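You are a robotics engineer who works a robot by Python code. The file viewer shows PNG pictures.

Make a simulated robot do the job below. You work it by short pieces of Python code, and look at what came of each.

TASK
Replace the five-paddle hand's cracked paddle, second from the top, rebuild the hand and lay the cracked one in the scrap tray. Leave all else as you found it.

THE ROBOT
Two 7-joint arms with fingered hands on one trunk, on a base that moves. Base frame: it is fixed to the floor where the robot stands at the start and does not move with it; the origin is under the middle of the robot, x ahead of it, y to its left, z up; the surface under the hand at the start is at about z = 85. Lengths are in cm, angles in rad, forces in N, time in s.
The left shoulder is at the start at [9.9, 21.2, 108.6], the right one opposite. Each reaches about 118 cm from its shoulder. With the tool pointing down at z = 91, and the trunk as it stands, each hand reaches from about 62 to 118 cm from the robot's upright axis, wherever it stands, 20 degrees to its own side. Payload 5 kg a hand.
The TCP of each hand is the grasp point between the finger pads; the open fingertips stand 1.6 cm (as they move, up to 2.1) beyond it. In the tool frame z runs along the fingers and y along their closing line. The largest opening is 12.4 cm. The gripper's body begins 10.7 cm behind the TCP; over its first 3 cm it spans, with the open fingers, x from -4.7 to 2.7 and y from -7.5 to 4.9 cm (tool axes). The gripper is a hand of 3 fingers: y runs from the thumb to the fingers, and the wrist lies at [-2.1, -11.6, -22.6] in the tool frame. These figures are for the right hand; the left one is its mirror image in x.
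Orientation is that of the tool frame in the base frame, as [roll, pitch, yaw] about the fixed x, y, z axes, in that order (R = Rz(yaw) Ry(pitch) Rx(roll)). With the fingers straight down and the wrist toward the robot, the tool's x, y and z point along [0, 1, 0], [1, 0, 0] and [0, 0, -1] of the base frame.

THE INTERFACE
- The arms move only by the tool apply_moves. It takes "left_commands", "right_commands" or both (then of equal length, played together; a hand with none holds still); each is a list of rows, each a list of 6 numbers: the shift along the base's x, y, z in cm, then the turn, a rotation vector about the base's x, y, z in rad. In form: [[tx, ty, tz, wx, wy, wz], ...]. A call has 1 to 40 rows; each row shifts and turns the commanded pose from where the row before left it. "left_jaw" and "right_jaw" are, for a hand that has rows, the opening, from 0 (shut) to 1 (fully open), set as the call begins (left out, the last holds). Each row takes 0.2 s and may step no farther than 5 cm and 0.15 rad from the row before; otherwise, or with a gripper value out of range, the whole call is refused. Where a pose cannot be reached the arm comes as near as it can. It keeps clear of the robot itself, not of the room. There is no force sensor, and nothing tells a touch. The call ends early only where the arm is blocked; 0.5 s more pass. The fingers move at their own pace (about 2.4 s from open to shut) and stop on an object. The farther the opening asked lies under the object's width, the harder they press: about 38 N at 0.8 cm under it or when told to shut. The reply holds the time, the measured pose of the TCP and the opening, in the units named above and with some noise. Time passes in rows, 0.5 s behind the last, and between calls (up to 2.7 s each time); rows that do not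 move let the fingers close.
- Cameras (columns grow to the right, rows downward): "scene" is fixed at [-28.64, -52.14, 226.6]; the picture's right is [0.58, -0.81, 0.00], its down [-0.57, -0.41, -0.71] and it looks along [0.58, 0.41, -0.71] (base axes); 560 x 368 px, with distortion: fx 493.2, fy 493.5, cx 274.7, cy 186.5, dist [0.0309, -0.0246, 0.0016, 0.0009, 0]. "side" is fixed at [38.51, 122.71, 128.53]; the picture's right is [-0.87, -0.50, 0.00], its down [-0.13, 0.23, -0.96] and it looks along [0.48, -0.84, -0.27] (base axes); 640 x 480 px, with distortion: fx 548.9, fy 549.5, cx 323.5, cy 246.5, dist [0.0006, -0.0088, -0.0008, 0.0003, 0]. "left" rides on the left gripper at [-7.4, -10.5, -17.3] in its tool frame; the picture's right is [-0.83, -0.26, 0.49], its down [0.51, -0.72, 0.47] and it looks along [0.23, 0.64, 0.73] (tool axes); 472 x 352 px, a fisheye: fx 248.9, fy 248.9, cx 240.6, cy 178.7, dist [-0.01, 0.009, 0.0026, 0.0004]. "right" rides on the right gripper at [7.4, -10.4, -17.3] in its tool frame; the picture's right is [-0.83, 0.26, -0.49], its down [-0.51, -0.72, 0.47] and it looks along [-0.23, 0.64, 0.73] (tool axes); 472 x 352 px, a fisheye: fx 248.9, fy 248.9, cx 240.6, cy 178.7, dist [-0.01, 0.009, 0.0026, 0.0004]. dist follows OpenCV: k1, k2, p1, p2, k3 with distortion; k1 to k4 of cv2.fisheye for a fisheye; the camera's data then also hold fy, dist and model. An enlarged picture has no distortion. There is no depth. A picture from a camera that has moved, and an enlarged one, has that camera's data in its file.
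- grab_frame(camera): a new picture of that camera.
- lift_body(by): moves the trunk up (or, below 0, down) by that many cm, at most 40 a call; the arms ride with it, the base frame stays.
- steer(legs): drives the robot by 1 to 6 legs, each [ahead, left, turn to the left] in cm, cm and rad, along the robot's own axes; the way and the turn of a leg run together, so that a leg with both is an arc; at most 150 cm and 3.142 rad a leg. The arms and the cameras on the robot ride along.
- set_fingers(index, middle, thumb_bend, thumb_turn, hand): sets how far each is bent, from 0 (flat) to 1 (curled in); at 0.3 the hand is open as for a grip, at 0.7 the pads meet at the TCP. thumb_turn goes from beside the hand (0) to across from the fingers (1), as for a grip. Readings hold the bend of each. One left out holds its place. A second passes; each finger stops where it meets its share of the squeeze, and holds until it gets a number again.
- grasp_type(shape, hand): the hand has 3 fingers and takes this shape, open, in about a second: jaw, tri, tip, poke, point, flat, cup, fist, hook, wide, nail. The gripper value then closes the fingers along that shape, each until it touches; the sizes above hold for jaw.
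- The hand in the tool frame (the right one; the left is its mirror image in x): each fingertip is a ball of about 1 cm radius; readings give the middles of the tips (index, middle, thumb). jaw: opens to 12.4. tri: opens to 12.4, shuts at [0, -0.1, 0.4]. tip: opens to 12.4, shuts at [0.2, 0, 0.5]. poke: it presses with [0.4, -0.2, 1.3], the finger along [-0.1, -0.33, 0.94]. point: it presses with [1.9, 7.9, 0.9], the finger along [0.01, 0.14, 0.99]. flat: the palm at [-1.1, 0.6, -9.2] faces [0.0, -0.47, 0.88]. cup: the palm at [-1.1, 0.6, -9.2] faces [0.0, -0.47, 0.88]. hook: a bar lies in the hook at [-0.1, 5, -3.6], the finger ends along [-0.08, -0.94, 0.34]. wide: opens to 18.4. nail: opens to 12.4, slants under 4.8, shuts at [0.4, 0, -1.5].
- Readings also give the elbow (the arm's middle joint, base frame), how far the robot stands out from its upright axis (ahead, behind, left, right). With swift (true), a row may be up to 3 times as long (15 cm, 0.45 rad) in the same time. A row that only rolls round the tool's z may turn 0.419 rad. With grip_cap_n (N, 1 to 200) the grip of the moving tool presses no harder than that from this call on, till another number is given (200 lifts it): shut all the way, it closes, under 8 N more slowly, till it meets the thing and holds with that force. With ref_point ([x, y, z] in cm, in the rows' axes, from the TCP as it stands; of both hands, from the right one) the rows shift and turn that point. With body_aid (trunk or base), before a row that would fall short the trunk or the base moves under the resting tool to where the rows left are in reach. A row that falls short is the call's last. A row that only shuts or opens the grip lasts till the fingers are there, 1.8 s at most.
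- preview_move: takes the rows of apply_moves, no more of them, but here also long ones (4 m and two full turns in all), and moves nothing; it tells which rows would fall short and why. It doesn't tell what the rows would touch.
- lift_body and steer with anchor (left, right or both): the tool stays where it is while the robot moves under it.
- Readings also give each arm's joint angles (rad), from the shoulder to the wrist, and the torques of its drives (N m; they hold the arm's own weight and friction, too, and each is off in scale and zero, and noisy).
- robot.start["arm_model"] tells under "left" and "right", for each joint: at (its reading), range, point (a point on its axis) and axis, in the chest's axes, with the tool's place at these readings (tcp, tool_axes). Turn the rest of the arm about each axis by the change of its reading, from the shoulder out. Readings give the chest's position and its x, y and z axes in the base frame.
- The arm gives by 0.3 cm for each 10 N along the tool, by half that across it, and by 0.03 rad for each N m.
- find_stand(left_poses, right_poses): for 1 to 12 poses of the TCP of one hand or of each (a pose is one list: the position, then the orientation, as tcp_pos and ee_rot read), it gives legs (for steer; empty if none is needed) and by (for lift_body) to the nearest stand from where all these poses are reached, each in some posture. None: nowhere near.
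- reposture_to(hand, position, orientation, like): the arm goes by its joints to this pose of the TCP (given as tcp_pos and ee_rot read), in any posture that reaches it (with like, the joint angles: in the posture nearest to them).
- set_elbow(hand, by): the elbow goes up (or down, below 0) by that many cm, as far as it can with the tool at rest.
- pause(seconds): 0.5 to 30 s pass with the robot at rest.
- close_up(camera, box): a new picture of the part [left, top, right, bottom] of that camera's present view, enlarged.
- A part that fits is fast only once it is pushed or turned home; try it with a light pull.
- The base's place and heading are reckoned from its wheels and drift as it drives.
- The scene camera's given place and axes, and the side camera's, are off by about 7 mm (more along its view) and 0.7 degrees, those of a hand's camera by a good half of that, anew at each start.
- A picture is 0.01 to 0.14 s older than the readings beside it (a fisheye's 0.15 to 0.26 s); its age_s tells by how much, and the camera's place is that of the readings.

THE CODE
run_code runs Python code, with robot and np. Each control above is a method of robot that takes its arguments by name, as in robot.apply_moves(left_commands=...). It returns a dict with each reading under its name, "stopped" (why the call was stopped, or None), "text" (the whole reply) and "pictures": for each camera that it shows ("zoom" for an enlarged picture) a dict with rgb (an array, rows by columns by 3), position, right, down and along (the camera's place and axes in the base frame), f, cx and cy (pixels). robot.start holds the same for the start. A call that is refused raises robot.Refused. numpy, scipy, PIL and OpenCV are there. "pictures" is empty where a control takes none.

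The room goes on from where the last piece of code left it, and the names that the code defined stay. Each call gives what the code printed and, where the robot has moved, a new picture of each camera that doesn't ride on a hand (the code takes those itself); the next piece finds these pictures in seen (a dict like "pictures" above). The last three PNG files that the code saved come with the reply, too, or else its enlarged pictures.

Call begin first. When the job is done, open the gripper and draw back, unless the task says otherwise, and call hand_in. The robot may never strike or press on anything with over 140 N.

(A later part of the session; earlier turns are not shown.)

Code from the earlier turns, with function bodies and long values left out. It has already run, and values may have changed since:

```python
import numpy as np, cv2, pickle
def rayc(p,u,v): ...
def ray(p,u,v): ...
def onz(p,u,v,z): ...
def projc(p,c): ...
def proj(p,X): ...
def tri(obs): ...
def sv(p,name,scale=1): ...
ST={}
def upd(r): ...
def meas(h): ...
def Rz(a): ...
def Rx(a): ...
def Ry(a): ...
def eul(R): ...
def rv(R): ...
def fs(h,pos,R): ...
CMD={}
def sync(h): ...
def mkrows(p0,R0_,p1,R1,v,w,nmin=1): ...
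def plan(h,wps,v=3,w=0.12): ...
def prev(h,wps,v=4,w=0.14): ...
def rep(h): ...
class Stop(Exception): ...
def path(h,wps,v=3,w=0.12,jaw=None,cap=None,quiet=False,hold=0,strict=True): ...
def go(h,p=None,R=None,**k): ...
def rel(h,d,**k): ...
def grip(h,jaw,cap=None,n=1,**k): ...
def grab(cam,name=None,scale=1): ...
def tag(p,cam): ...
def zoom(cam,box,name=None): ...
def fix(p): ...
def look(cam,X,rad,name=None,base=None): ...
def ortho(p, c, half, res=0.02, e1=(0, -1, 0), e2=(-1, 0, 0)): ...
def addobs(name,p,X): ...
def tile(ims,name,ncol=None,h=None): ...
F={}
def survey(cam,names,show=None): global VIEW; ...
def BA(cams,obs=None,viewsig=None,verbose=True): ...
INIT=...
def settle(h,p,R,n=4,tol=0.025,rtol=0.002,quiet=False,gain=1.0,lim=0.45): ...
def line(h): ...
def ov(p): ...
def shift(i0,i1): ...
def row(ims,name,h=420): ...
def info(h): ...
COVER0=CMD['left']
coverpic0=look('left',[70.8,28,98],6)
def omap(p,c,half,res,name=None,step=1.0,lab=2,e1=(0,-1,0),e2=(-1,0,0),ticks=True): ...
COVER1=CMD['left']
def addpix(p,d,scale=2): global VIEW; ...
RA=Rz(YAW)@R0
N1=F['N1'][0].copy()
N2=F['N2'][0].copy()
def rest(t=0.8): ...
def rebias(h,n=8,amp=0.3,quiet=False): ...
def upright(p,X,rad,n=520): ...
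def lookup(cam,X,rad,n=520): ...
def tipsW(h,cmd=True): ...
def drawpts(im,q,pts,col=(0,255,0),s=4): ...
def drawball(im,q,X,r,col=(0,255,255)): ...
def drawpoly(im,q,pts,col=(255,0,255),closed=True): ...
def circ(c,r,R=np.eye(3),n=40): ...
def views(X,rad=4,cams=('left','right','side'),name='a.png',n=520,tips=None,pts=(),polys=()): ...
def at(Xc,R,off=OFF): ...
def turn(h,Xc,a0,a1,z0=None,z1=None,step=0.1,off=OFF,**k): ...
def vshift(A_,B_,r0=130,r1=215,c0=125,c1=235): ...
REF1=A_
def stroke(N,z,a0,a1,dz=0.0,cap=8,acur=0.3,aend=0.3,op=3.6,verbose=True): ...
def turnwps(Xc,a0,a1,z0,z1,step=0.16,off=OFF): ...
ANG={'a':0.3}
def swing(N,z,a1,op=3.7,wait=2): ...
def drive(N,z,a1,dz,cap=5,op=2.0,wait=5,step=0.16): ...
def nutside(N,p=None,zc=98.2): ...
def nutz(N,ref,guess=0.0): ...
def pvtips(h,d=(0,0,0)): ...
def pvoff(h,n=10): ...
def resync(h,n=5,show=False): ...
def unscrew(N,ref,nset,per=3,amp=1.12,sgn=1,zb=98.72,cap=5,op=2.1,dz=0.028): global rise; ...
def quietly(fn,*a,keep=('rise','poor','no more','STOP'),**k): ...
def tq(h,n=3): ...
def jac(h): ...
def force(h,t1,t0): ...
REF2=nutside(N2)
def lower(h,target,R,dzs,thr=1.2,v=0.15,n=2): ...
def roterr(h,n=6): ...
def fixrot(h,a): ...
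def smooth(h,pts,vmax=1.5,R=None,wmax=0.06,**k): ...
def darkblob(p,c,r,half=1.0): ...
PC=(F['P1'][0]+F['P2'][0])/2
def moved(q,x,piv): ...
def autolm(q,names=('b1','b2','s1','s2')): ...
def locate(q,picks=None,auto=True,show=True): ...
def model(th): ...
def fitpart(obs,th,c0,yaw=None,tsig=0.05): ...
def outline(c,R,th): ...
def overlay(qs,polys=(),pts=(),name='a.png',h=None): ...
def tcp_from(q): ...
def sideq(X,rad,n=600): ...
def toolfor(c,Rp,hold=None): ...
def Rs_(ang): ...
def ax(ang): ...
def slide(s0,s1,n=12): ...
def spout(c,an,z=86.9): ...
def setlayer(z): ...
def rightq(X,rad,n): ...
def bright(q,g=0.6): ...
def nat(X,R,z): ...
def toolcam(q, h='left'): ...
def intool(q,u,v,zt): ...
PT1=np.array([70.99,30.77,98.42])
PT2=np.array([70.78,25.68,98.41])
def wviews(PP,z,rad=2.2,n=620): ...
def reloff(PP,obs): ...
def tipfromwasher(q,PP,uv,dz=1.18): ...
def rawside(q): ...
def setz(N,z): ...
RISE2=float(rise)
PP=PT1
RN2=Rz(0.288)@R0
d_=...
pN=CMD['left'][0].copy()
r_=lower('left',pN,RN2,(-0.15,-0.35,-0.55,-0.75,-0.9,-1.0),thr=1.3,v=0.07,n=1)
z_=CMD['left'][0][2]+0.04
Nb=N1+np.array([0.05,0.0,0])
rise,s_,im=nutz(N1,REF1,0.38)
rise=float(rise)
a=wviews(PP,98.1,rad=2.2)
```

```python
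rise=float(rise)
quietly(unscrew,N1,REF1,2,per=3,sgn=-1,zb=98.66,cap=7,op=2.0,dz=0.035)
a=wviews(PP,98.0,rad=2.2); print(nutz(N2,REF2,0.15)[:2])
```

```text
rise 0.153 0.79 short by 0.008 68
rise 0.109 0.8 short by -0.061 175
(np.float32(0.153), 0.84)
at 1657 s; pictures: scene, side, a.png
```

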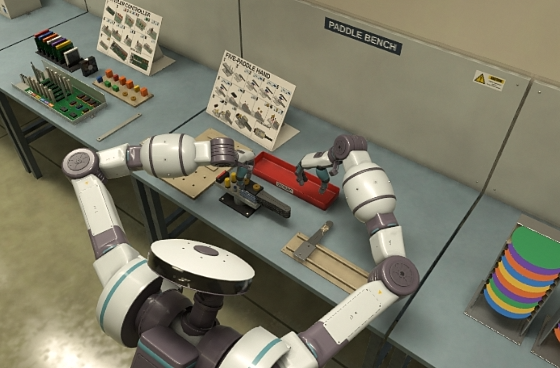

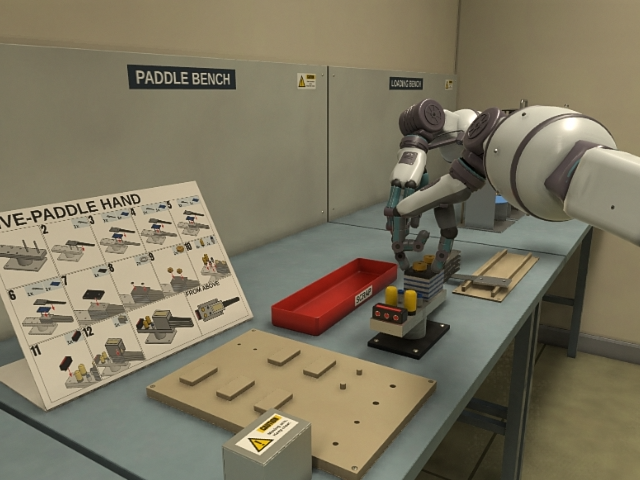

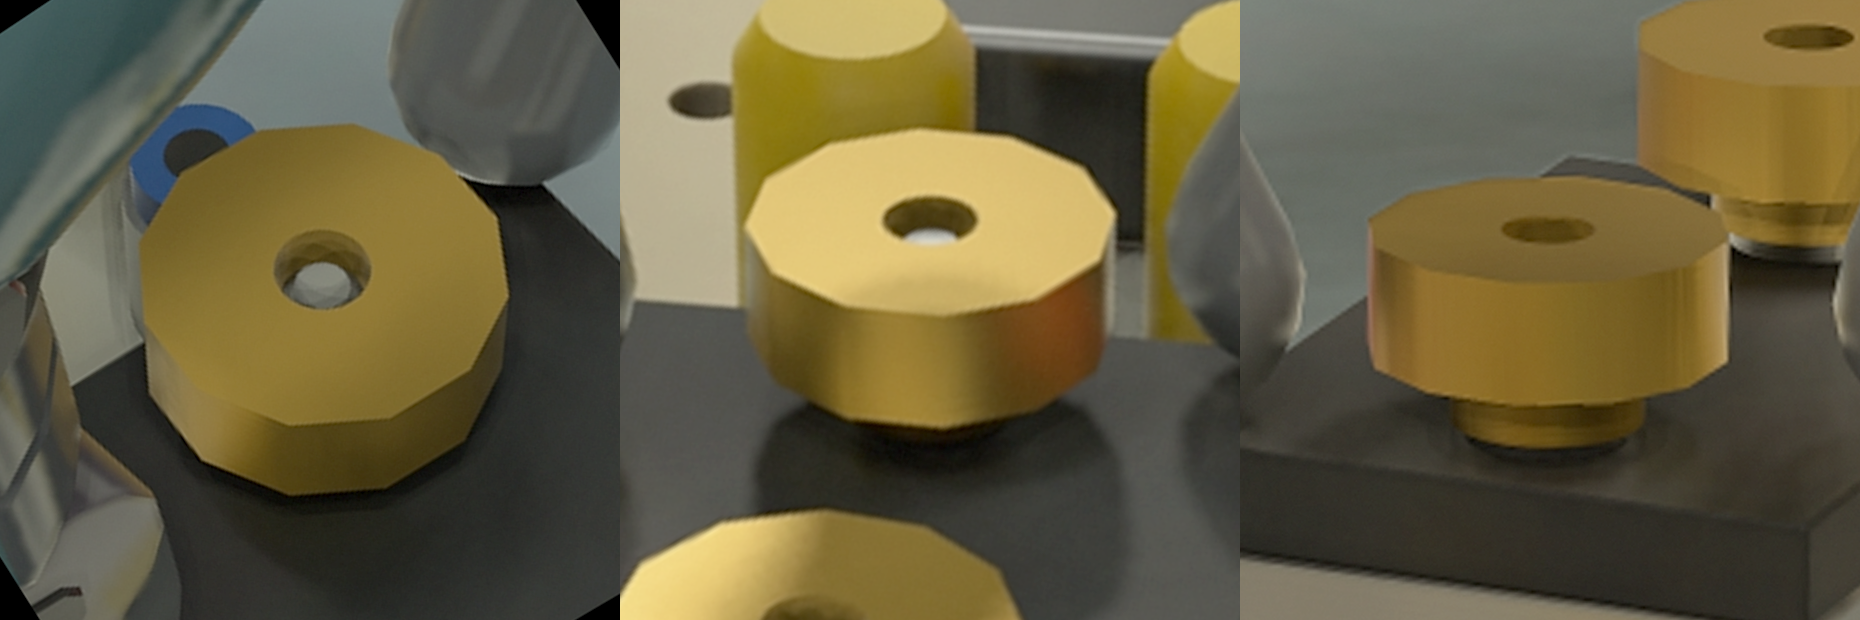

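```python
RISE1=float(rise)
def tonut(N,r,zb=98.68):
    R_=Rz(ANG['a'])@RA; p=CMD['left'][0]
    q=at([N[0],N[1],zb+r],R_)
    smooth('left',[[p[0],p[1],101.3],[q[0],q[1],101.3],q+[0,0,0.4]],vmax=1.2,R=R_,jaw=3.7/12.4,quiet=True); rest(0.5); resync('left'); setz(N,zb+r)
rise=RISE2; tonut(N2,rise)
quietly(unscrew,N2,REF2,2,per=1,sgn=-1,zb=98.68,cap=12,op=1.6,dz=0.03,keep=('rise','poor','no more','STOP','('))
a=wviews(PT2,98.0,rad=2.2)
```

```text
(2.23, 2.21) [ 0.028 -0.013  0.007] [0.028 0.017 0.03 ] [28.7, -4.33, 20.07, 2.27, 1.92, 0.93, 0.18]
rise 0.117 0.83 short by 0.006 25
(2.29, 1.76) [-0.018 -0.045 -0.004] [0.035 0.004 0.023] [27.47, -3.34, 18.29, -0.67, 0.1, 0.83, -0.17]
rise 0.079 0.83 short by 0.008 58
at 1685 s; pictures: scene, side, a.png
```

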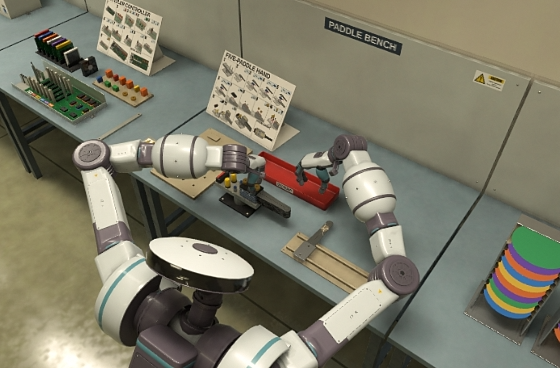

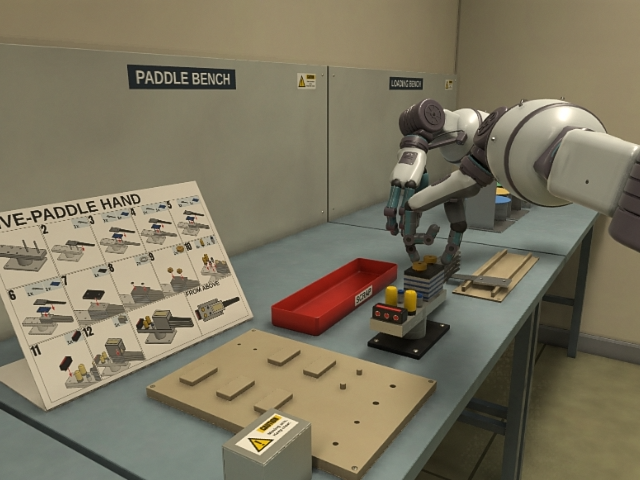

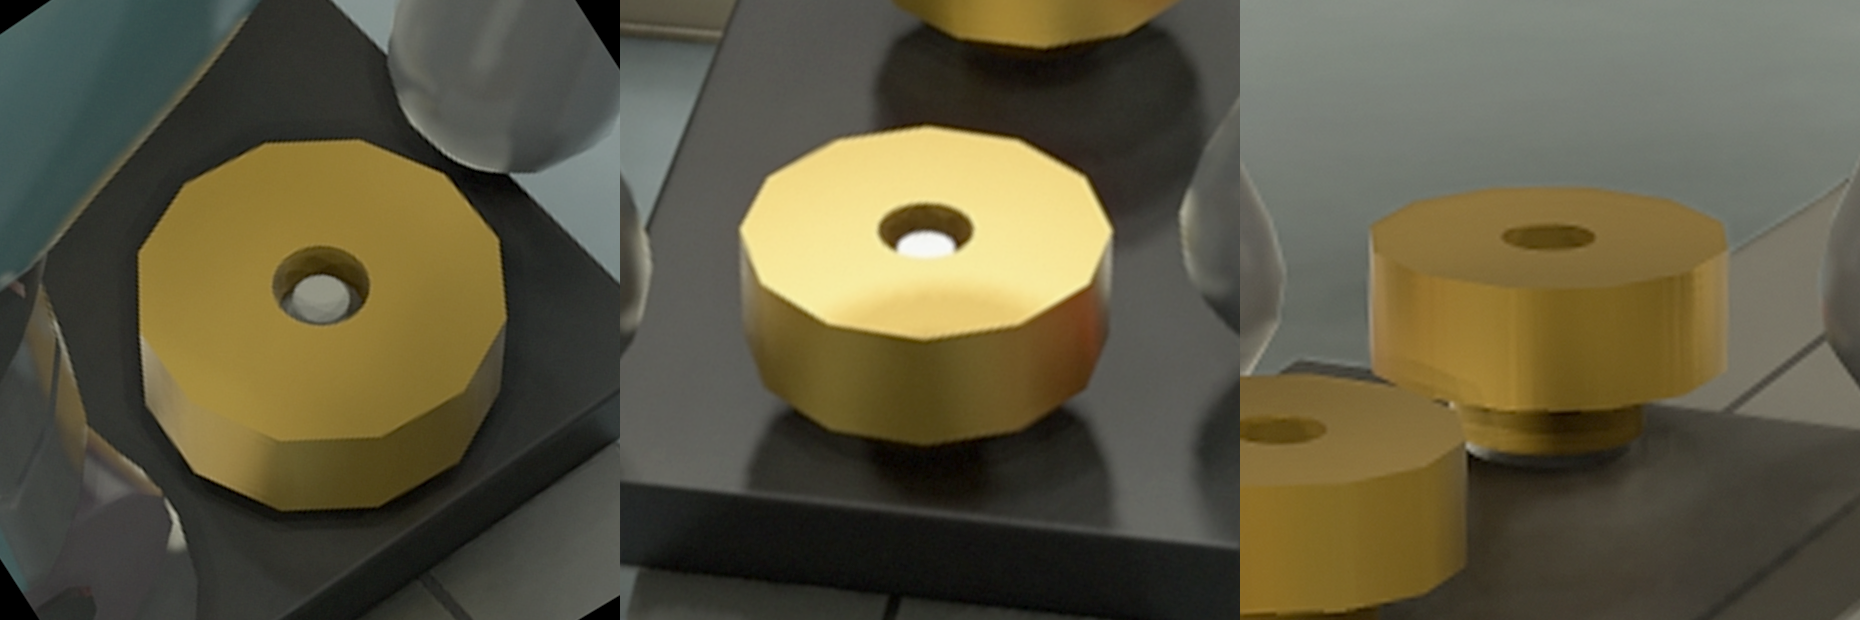

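```python
RISE2=float(rise); rise=RISE1; tonut(N1,rise)
quietly(unscrew,N1,REF1,2,per=1,sgn=-1,zb=98.68,cap=12,op=1.6,dz=0.033,keep=('rise','poor','no more','STOP','('))
RISE1=float(rise); a=wviews(PT1,98.0,rad=2.2)
```

```text
(2.13, 1.83) [ 0.041 -0.003  0.004] [-0.053 -0.017  0.047] [26.37, -3.84, 18.09, 0.57, 0.39, 0.7, -0.03]
rise 0.076 0.8 short by 0.0 27
(1.98, 1.14) [0.017 0.004 0.041] [0.056 0.015 0.004] [24.35, -3.01, 16.83, 1.15, 0.15, 0.58, -0.18]
rise 0.051 0.85 short by -0.008 63
at 1712 s; pictures: scene, side, a.png
```

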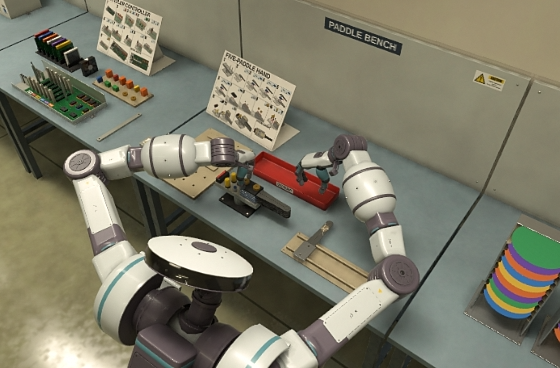

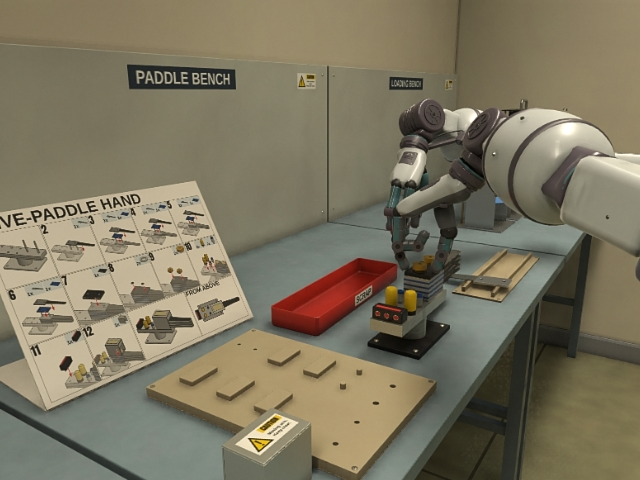

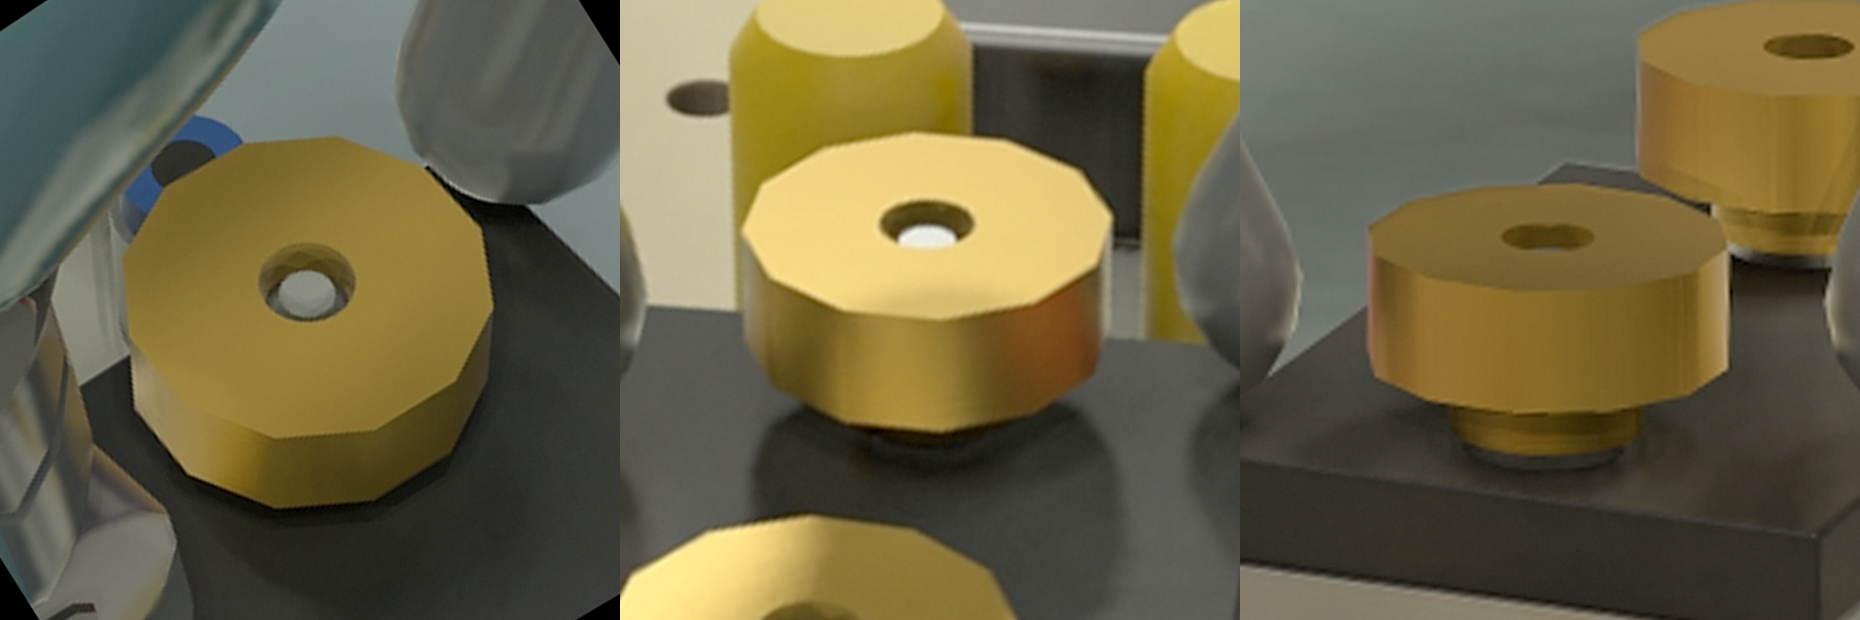

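```python
rise=RISE2; tonut(N2,rise,zb=98.6)
quietly(unscrew,N2,REF2,3,per=1,amp=0.75,sgn=-1,zb=98.6,cap=15,op=1.6,dz=0.022,keep=('rise','poor','no more','STOP','('))
RISE2=float(rise); a=wviews(PT2,98.0,rad=2.2); print(nutz(N1,REF1,0.05)[:2])
```

```text
(1.69, 1.47) [ 0.002 -0.01  -0.009] [0.048 0.012 0.11 ] [23.94, 0.68, 15.43, 1.79, -0.27, 0.23, -0.23]
rise 0.071 0.85 short by -0.014 72
no more travel
(np.float32(0.051), 0.82)
at 1732 s; pictures: scene, side, a.png
```

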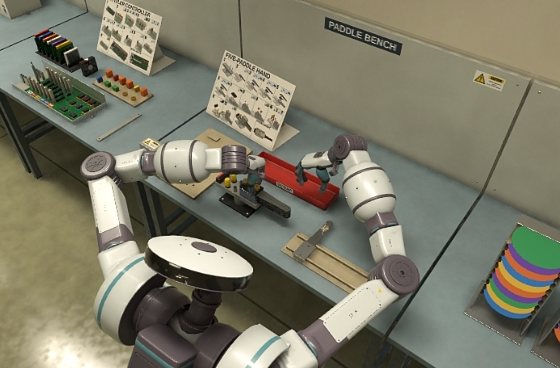

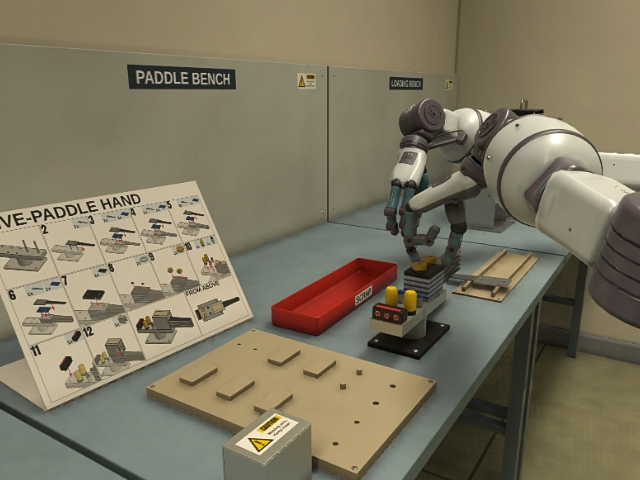

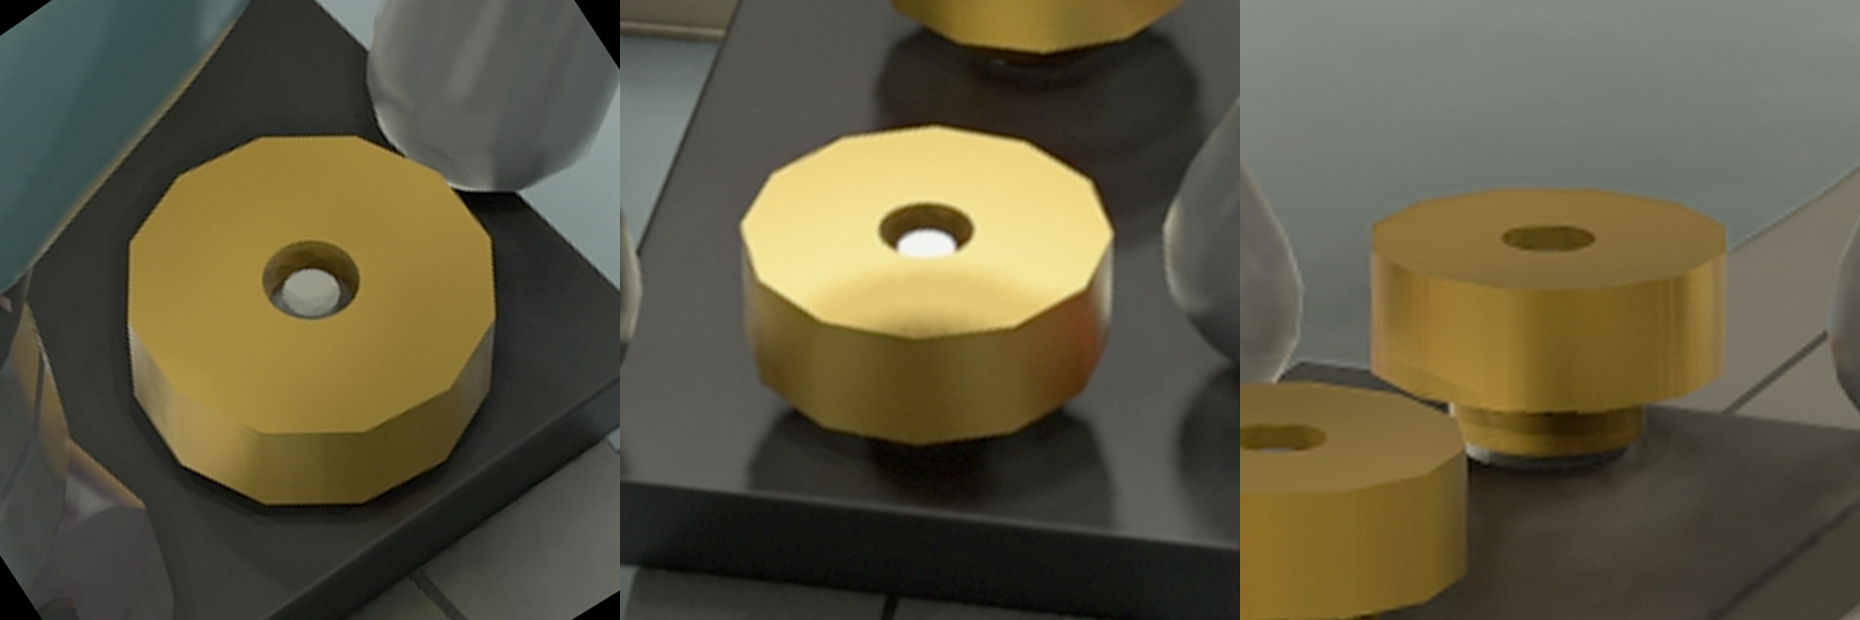

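```python
def nutang(N,r):
    q=rightq([N[0],N[1],98.47+r],2.0,500); return q
z_=98.6+rise; swing(N2,z_,0.55,wait=0); resync('left'); setz(N2,z_)
Tb=tq('left',2)
grip('left',1.6/12.4,cap=24,n=5,quiet=True); rest(0.5); info('left'); print(force('left',tq('left',1),Tb))
ims=[]; 
def snap():
    X_=np.array([N2[0],N2[1],98.4]); ims.append(np.vstack([bright(rightq(X_,3.6,460),0.7),bright(sideq(X_,3.6,460),0.7)]))
snap()
for a1 in (0.35,0.15,-0.05):
    path('left',turnwps(N2,ANG['a'],a1,z_,z_,0.07),w=0.4,quiet=True); ANG['a']=a1; rest(0.5); info('left'); print(force('left',tq('left',1),Tb)); snap()
sv(np.hstack(ims),'a.png')
```

```text
left open 1.54 tips [[-0.23, 1.76, 0.51], [1.21, -0.25, -7.04], [0.02, -1.86, 0.33]] tq [23.06, -1.01, 12.97, 1.85, 0.23, -0.01, -0.2]
[2.414 0.098 4.26 ]
left open 0.96 tips [[-0.23, 1.75, 0.57], [1.31, -0.41, -5.84], [-0.04, -2.08, 0.54]] tq [22.89, 1.13, 14.02, 0.83, -0.63, 0.14, -0.13]
[ 1.918 -0.526  4.786]
left open 0.84 tips [[-0.26, 1.68, 0.65], [1.4, -0.4, -5.88], [-0.06, -1.77, 0.41]] tq [21.85, -1.08, 13.48, 2.43, 0.01, 0.75, -0.2]
[-0.212  2.513  5.666]
left open 1.01 tips [[-0.19, 1.65, 0.53], [1.4, -0.4, -5.88], [0.0, -1.79, 0.4]] tq [22.03, 0.95, 14.05, 3.09, 0.04, 0.05, -0.22]
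[1.358 0.553 4.918]
at 1745 s; pictures: scene, side, a.png
```

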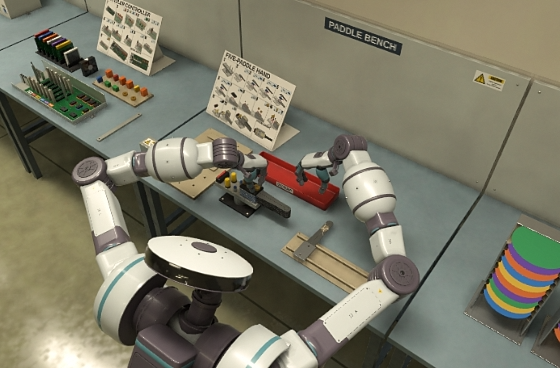

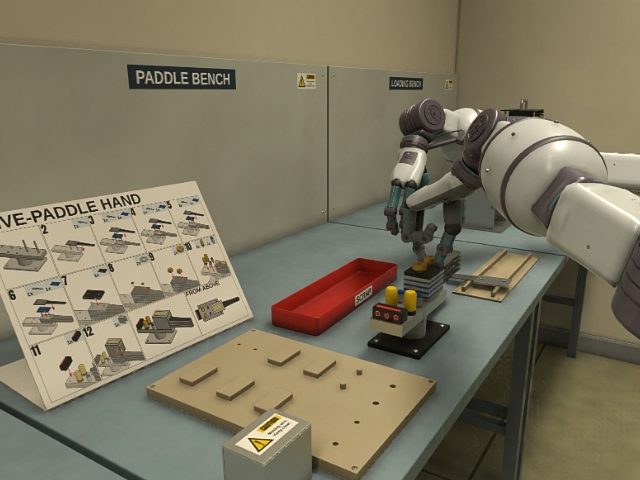

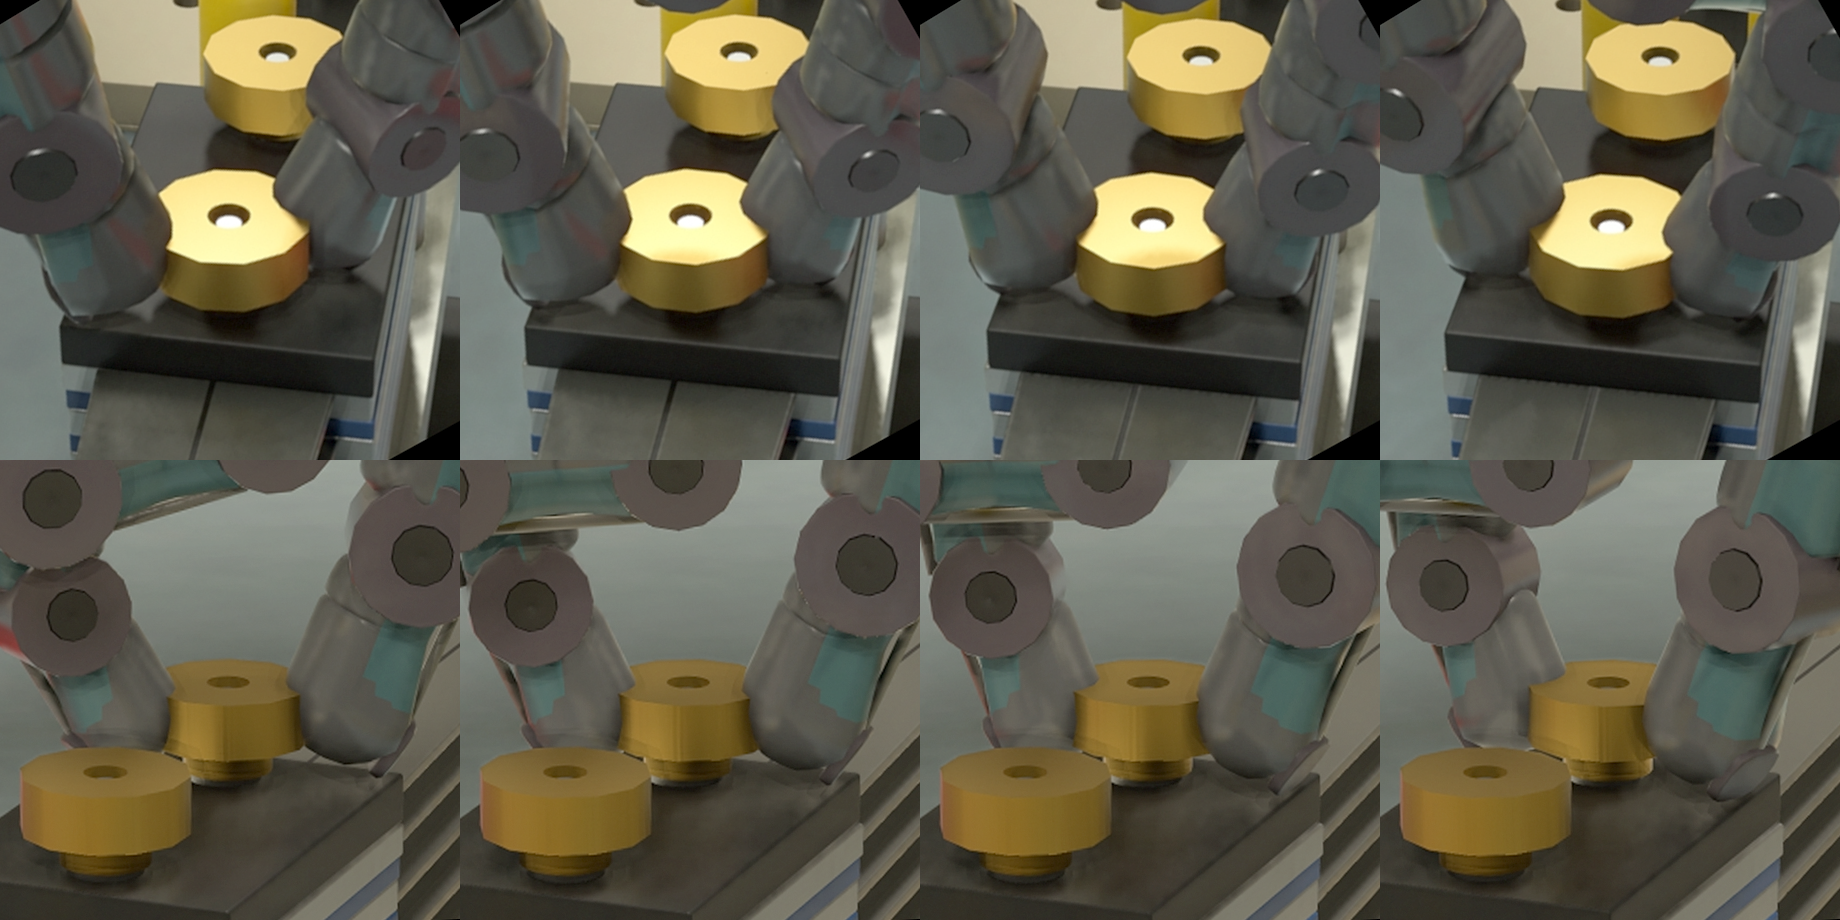

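```python
def nstroke(N,ref,r,cap,op,amp=1.12,step=0.2,zb=98.72,sgn=-1):
    z=zb+r
    grip('left',3.7/12.4,n=2,quiet=True); setz(N,z)
    swing(N,z,-sgn*amp,wait=0); resync('left'); setz(N,z)
    o=drive(N,z,sgn*amp,0.02*sgn,cap=cap,op=op,wait=4,step=step); t_=ST['left_joint torques']; tips=ST['left_fingertips']
    grip('left',3.7/12.4,n=2,quiet=True); resync('left'); setz(N,z)
    swing(N,z,0.3,wait=0); rest(0.5); r2,s,im=nutz(N,ref,r); print('cap',cap,'open',o,'tq',t_[4:],'tips',tips[0],tips[2],'rise',round(r,3),'->',r2,s); return float(r2)
rise=nstroke(N2,REF2,rise,20,1.6,step=0.25)
a=wviews(PT2,98.0,rad=2.2)
```

```text
cap 20 open (2.22, 1.98) tq [1.03, 0.59, 0.03] tips [-0.24, 1.87, 0.49] [-0.05, -2.09, 0.27] rise 0.071 -> 0.032 0.96
at 1758 s; pictures: scene, side, a.png
```

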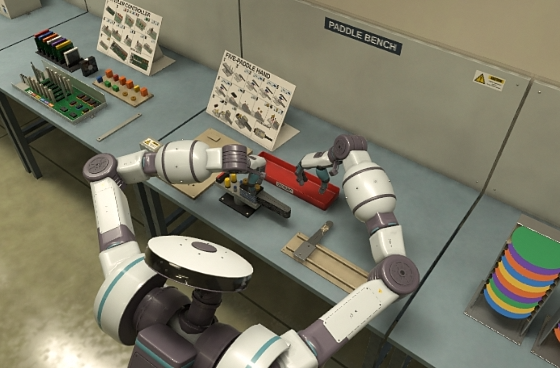

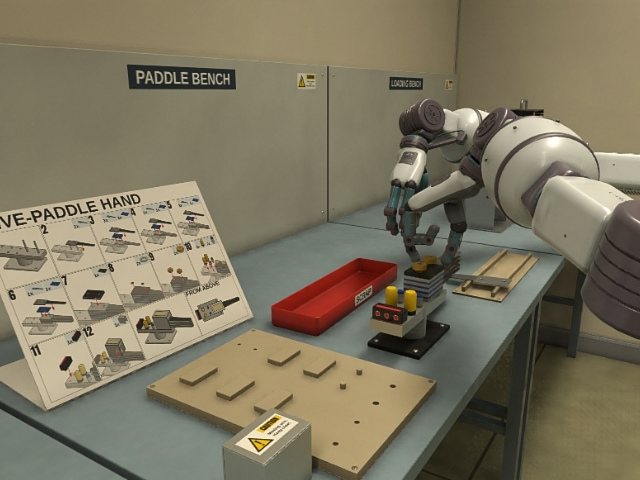

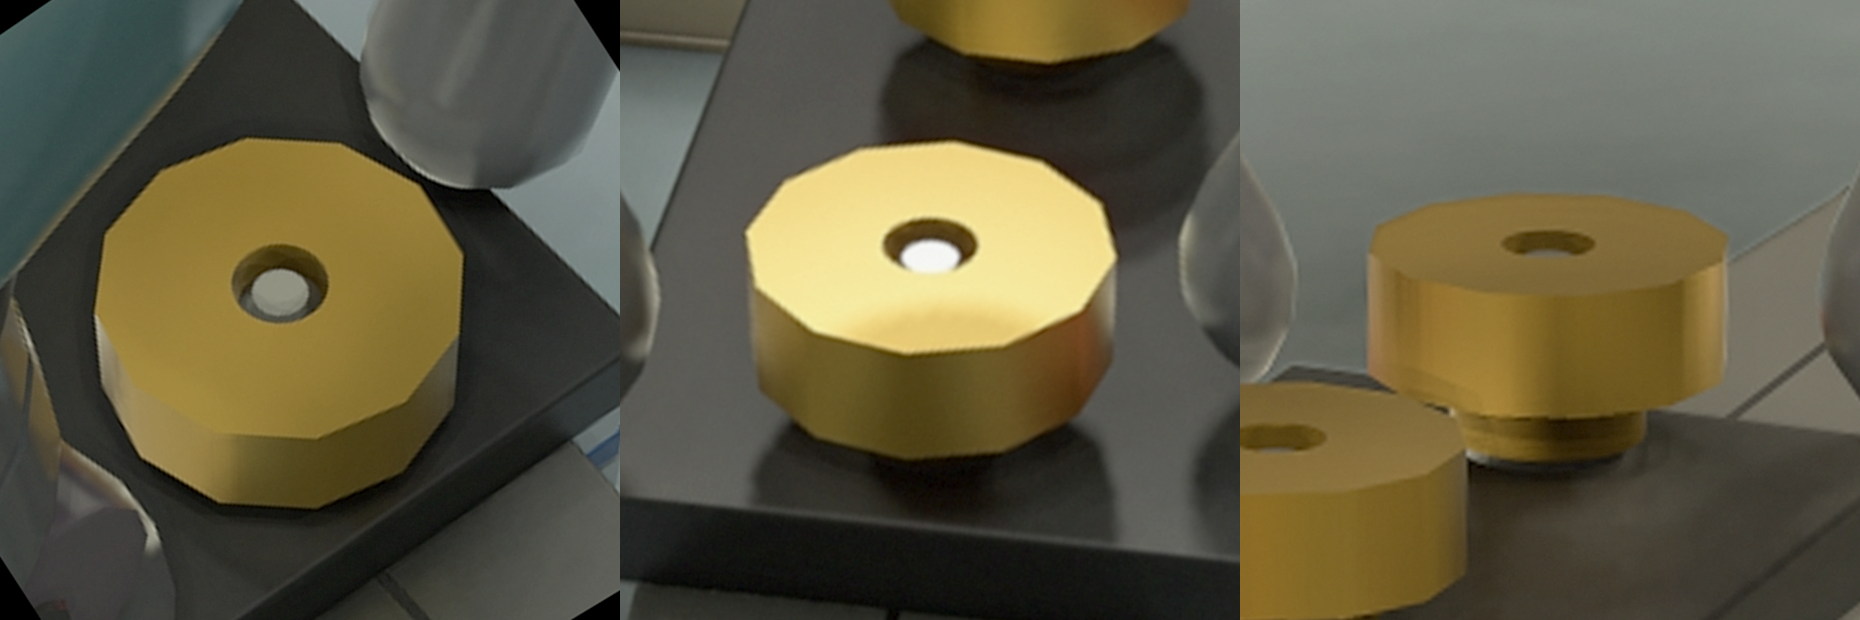

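```python
RISE2=rise
tonut(N1,RISE1,zb=98.72); RISE1=nstroke(N1,REF1,RISE1,20,1.6,step=0.25)
tonut(N2,RISE2,zb=98.72); RISE2=nstroke(N2,REF2,RISE2,20,1.6,step=0.25)
a=wviews(PT2,98.0,rad=2.2)
```

```text
cap 20 open (1.68, 1.41) tq [0.79, 1.09, -0.03] tips [-0.29, 1.68, 0.49] [0.01, -1.82, 0.35] rise 0.051 -> 0.03 0.93
cap 20 open (1.91, 1.93) tq [0.04, 1.3, -0.2] tips [-0.24, 1.77, 0.55] [-0.25, -1.87, 0.22] rise 0.032 -> 0.018 0.98
at 1795 s; pictures: scene, side, a.png
```

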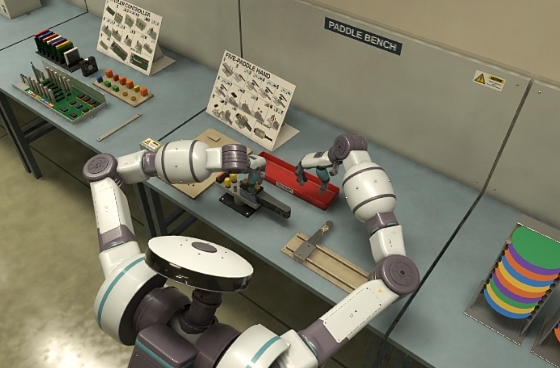

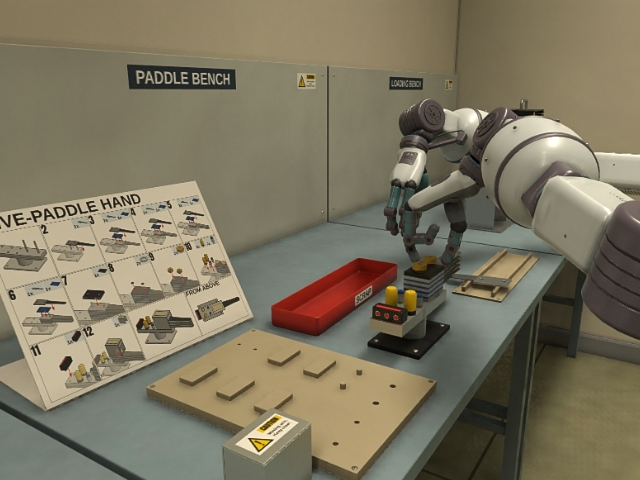

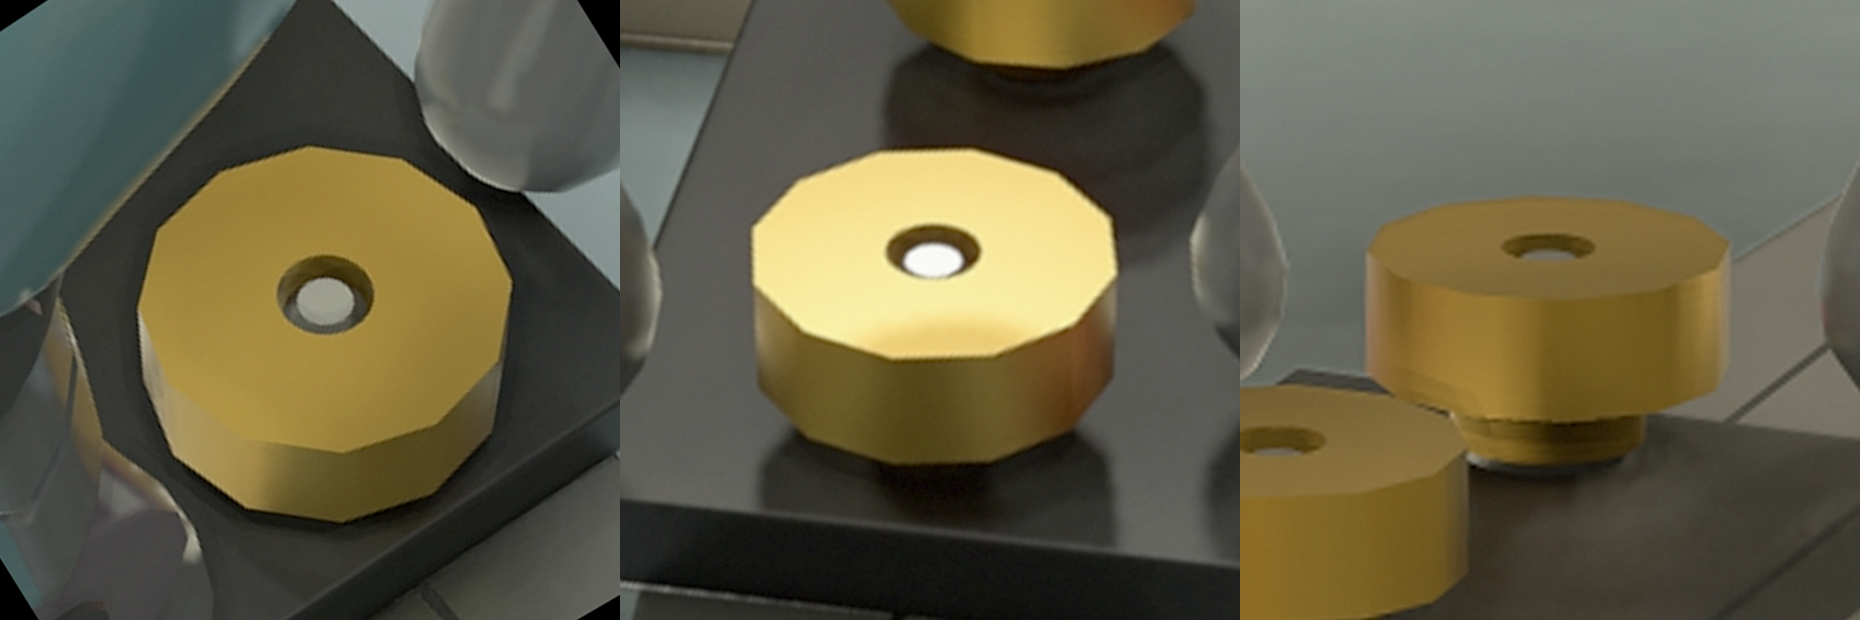

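```python
for k in range(2):
    r0=RISE2; RISE2=nstroke(N2,REF2,RISE2,20,1.6,step=0.25)
    if r0-RISE2<0.005 or RISE2<0.002: break
tonut(N1,RISE1,zb=98.74)
for k in range(3):
    r0=RISE1; RISE1=nstroke(N1,REF1,RISE1,20,1.6,step=0.25,zb=98.74)
    if r0-RISE1<0.005 or RISE1<0.002: break
o=np.hstack([REF2,nutside(N2),REF1,nutside(N1)]); o=(255*(o/255.)**0.6).astype(np.uint8)
o=cv2.resize(o,None,fx=1.3,fy=1.3,interpolation=cv2.INTER_CUBIC); sv(o,'a.png')
```

```text
cap 20 open (1.88, 1.82) tq [-0.47, 1.63, -0.19] tips [-0.18, 1.86, 0.44] [-0.08, -2.05, 0.31] rise 0.018 -> 0.018 0.99
cap 20 open (1.65, 1.58) tq [0.27, 0.62, -0.13] tips [-0.31, 1.53, 0.5] [0.01, -2.03, 0.26] rise 0.03 -> 0.02 0.96
cap 20 open (2.16, 1.91) tq [-1.39, 1.9, -0.59] tips [-0.27, 1.7, 0.46] [-0.61, -1.71, 0.28] rise 0.02 -> 0.012 0.97
cap 20 open (2.05, 1.86) tq [-2.68, 2.12, -0.87] tips [-0.25, 1.54, 0.46] [-1.22, -1.26, 0.18] rise 0.012 -> 0.012 0.98
at 1845 s; pictures: scene, side, a.png
```

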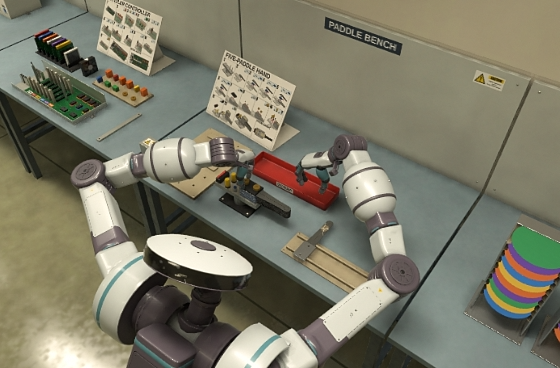

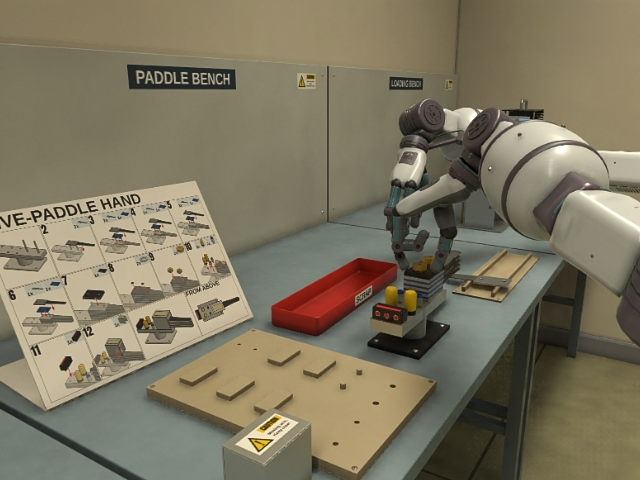

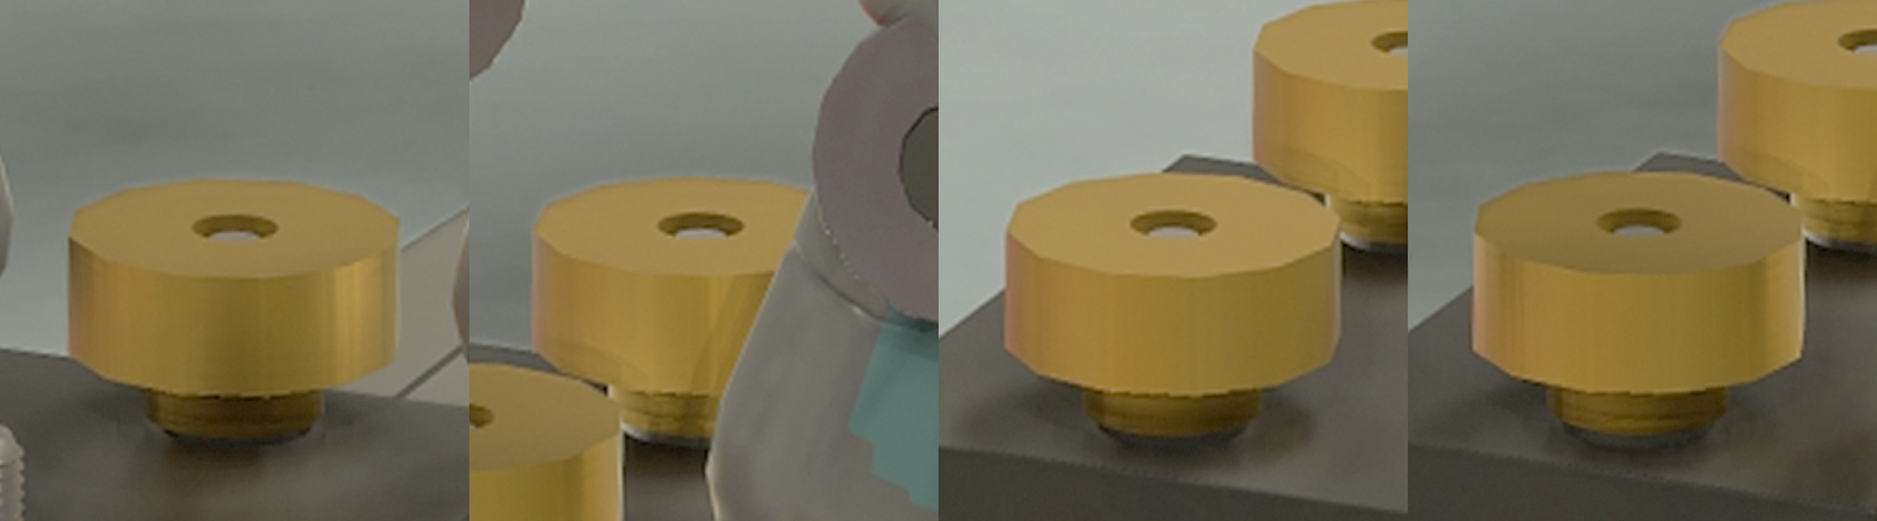

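```python
tonut(N2,RISE2,zb=98.75); RISE2=nstroke(N2,REF2,RISE2,20,1.6,step=0.25,zb=98.75,amp=0.9)
rel('left',[0,0,4],v=1.0,quiet=True)
smooth('left',[[78,55,110]],vmax=2.5,R=RA,quiet=True)
upd(robot.grasp_type(shape='jaw',hand='left')); rest(0.5)
print(nutz(N1,REF1,0)[:2],nutz(N2,REF2,0)[:2])
X_=[PC[0],PC[1]-1,95.5]
row([rightq(X_,7.5,800),sideq(X_,7.5,800)],'a.png',h=800)
print(COVER0,COVER1,type(coverpic0)); print({k:(type(v),) for k,v in INIT.items()}); print(F.keys())
```

```text
cap 20 open (1.72, 1.74) tq [-0.25, 0.86, -0.22] tips [-0.17, 1.68, 0.49] [-0.29, -1.86, 0.33] rise 0.018 -> 0.018 0.98
(np.float32(0.013), 0.99) (np.float32(0.018), 0.99)
(array([70.8, 28. , 97.8]), array([[ 0.046,  0.999,  0.   ],
       [ 0.999, -0.046,  0.   ],
       [ 0.   ,  0.   , -1.   ]])) (array([70.  , 79.8 , 90.65]), array([[ 0.046,  0.999,  0.   ],
       [ 0.999, -0.046,  0.   ],
       [ 0.   ,  0.   , -1.   ]])) <class 'dict'>
{'side': (<class 'dict'>,), 'scene': (<class 'dict'>,), 'side_full': (<class 'dict'>,), 'scene_full': (<class 'dict'>,)}
dict_keys(['H1', 'H2', 'H3', 'H4', 'H5', 'H6', 'P1', 'P2', 'cA', 'cB', 'cC', 'cD', 'b2', 's2', 'dC', 'botD', 'botC', 'N1', 'N2', 'b1', 's1', 'S1', 'S2', 'nA', 'nB', 'nC', 'nD', 'h1', 'h2'])
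at 1871 s; pictures: scene, side, a.png
```

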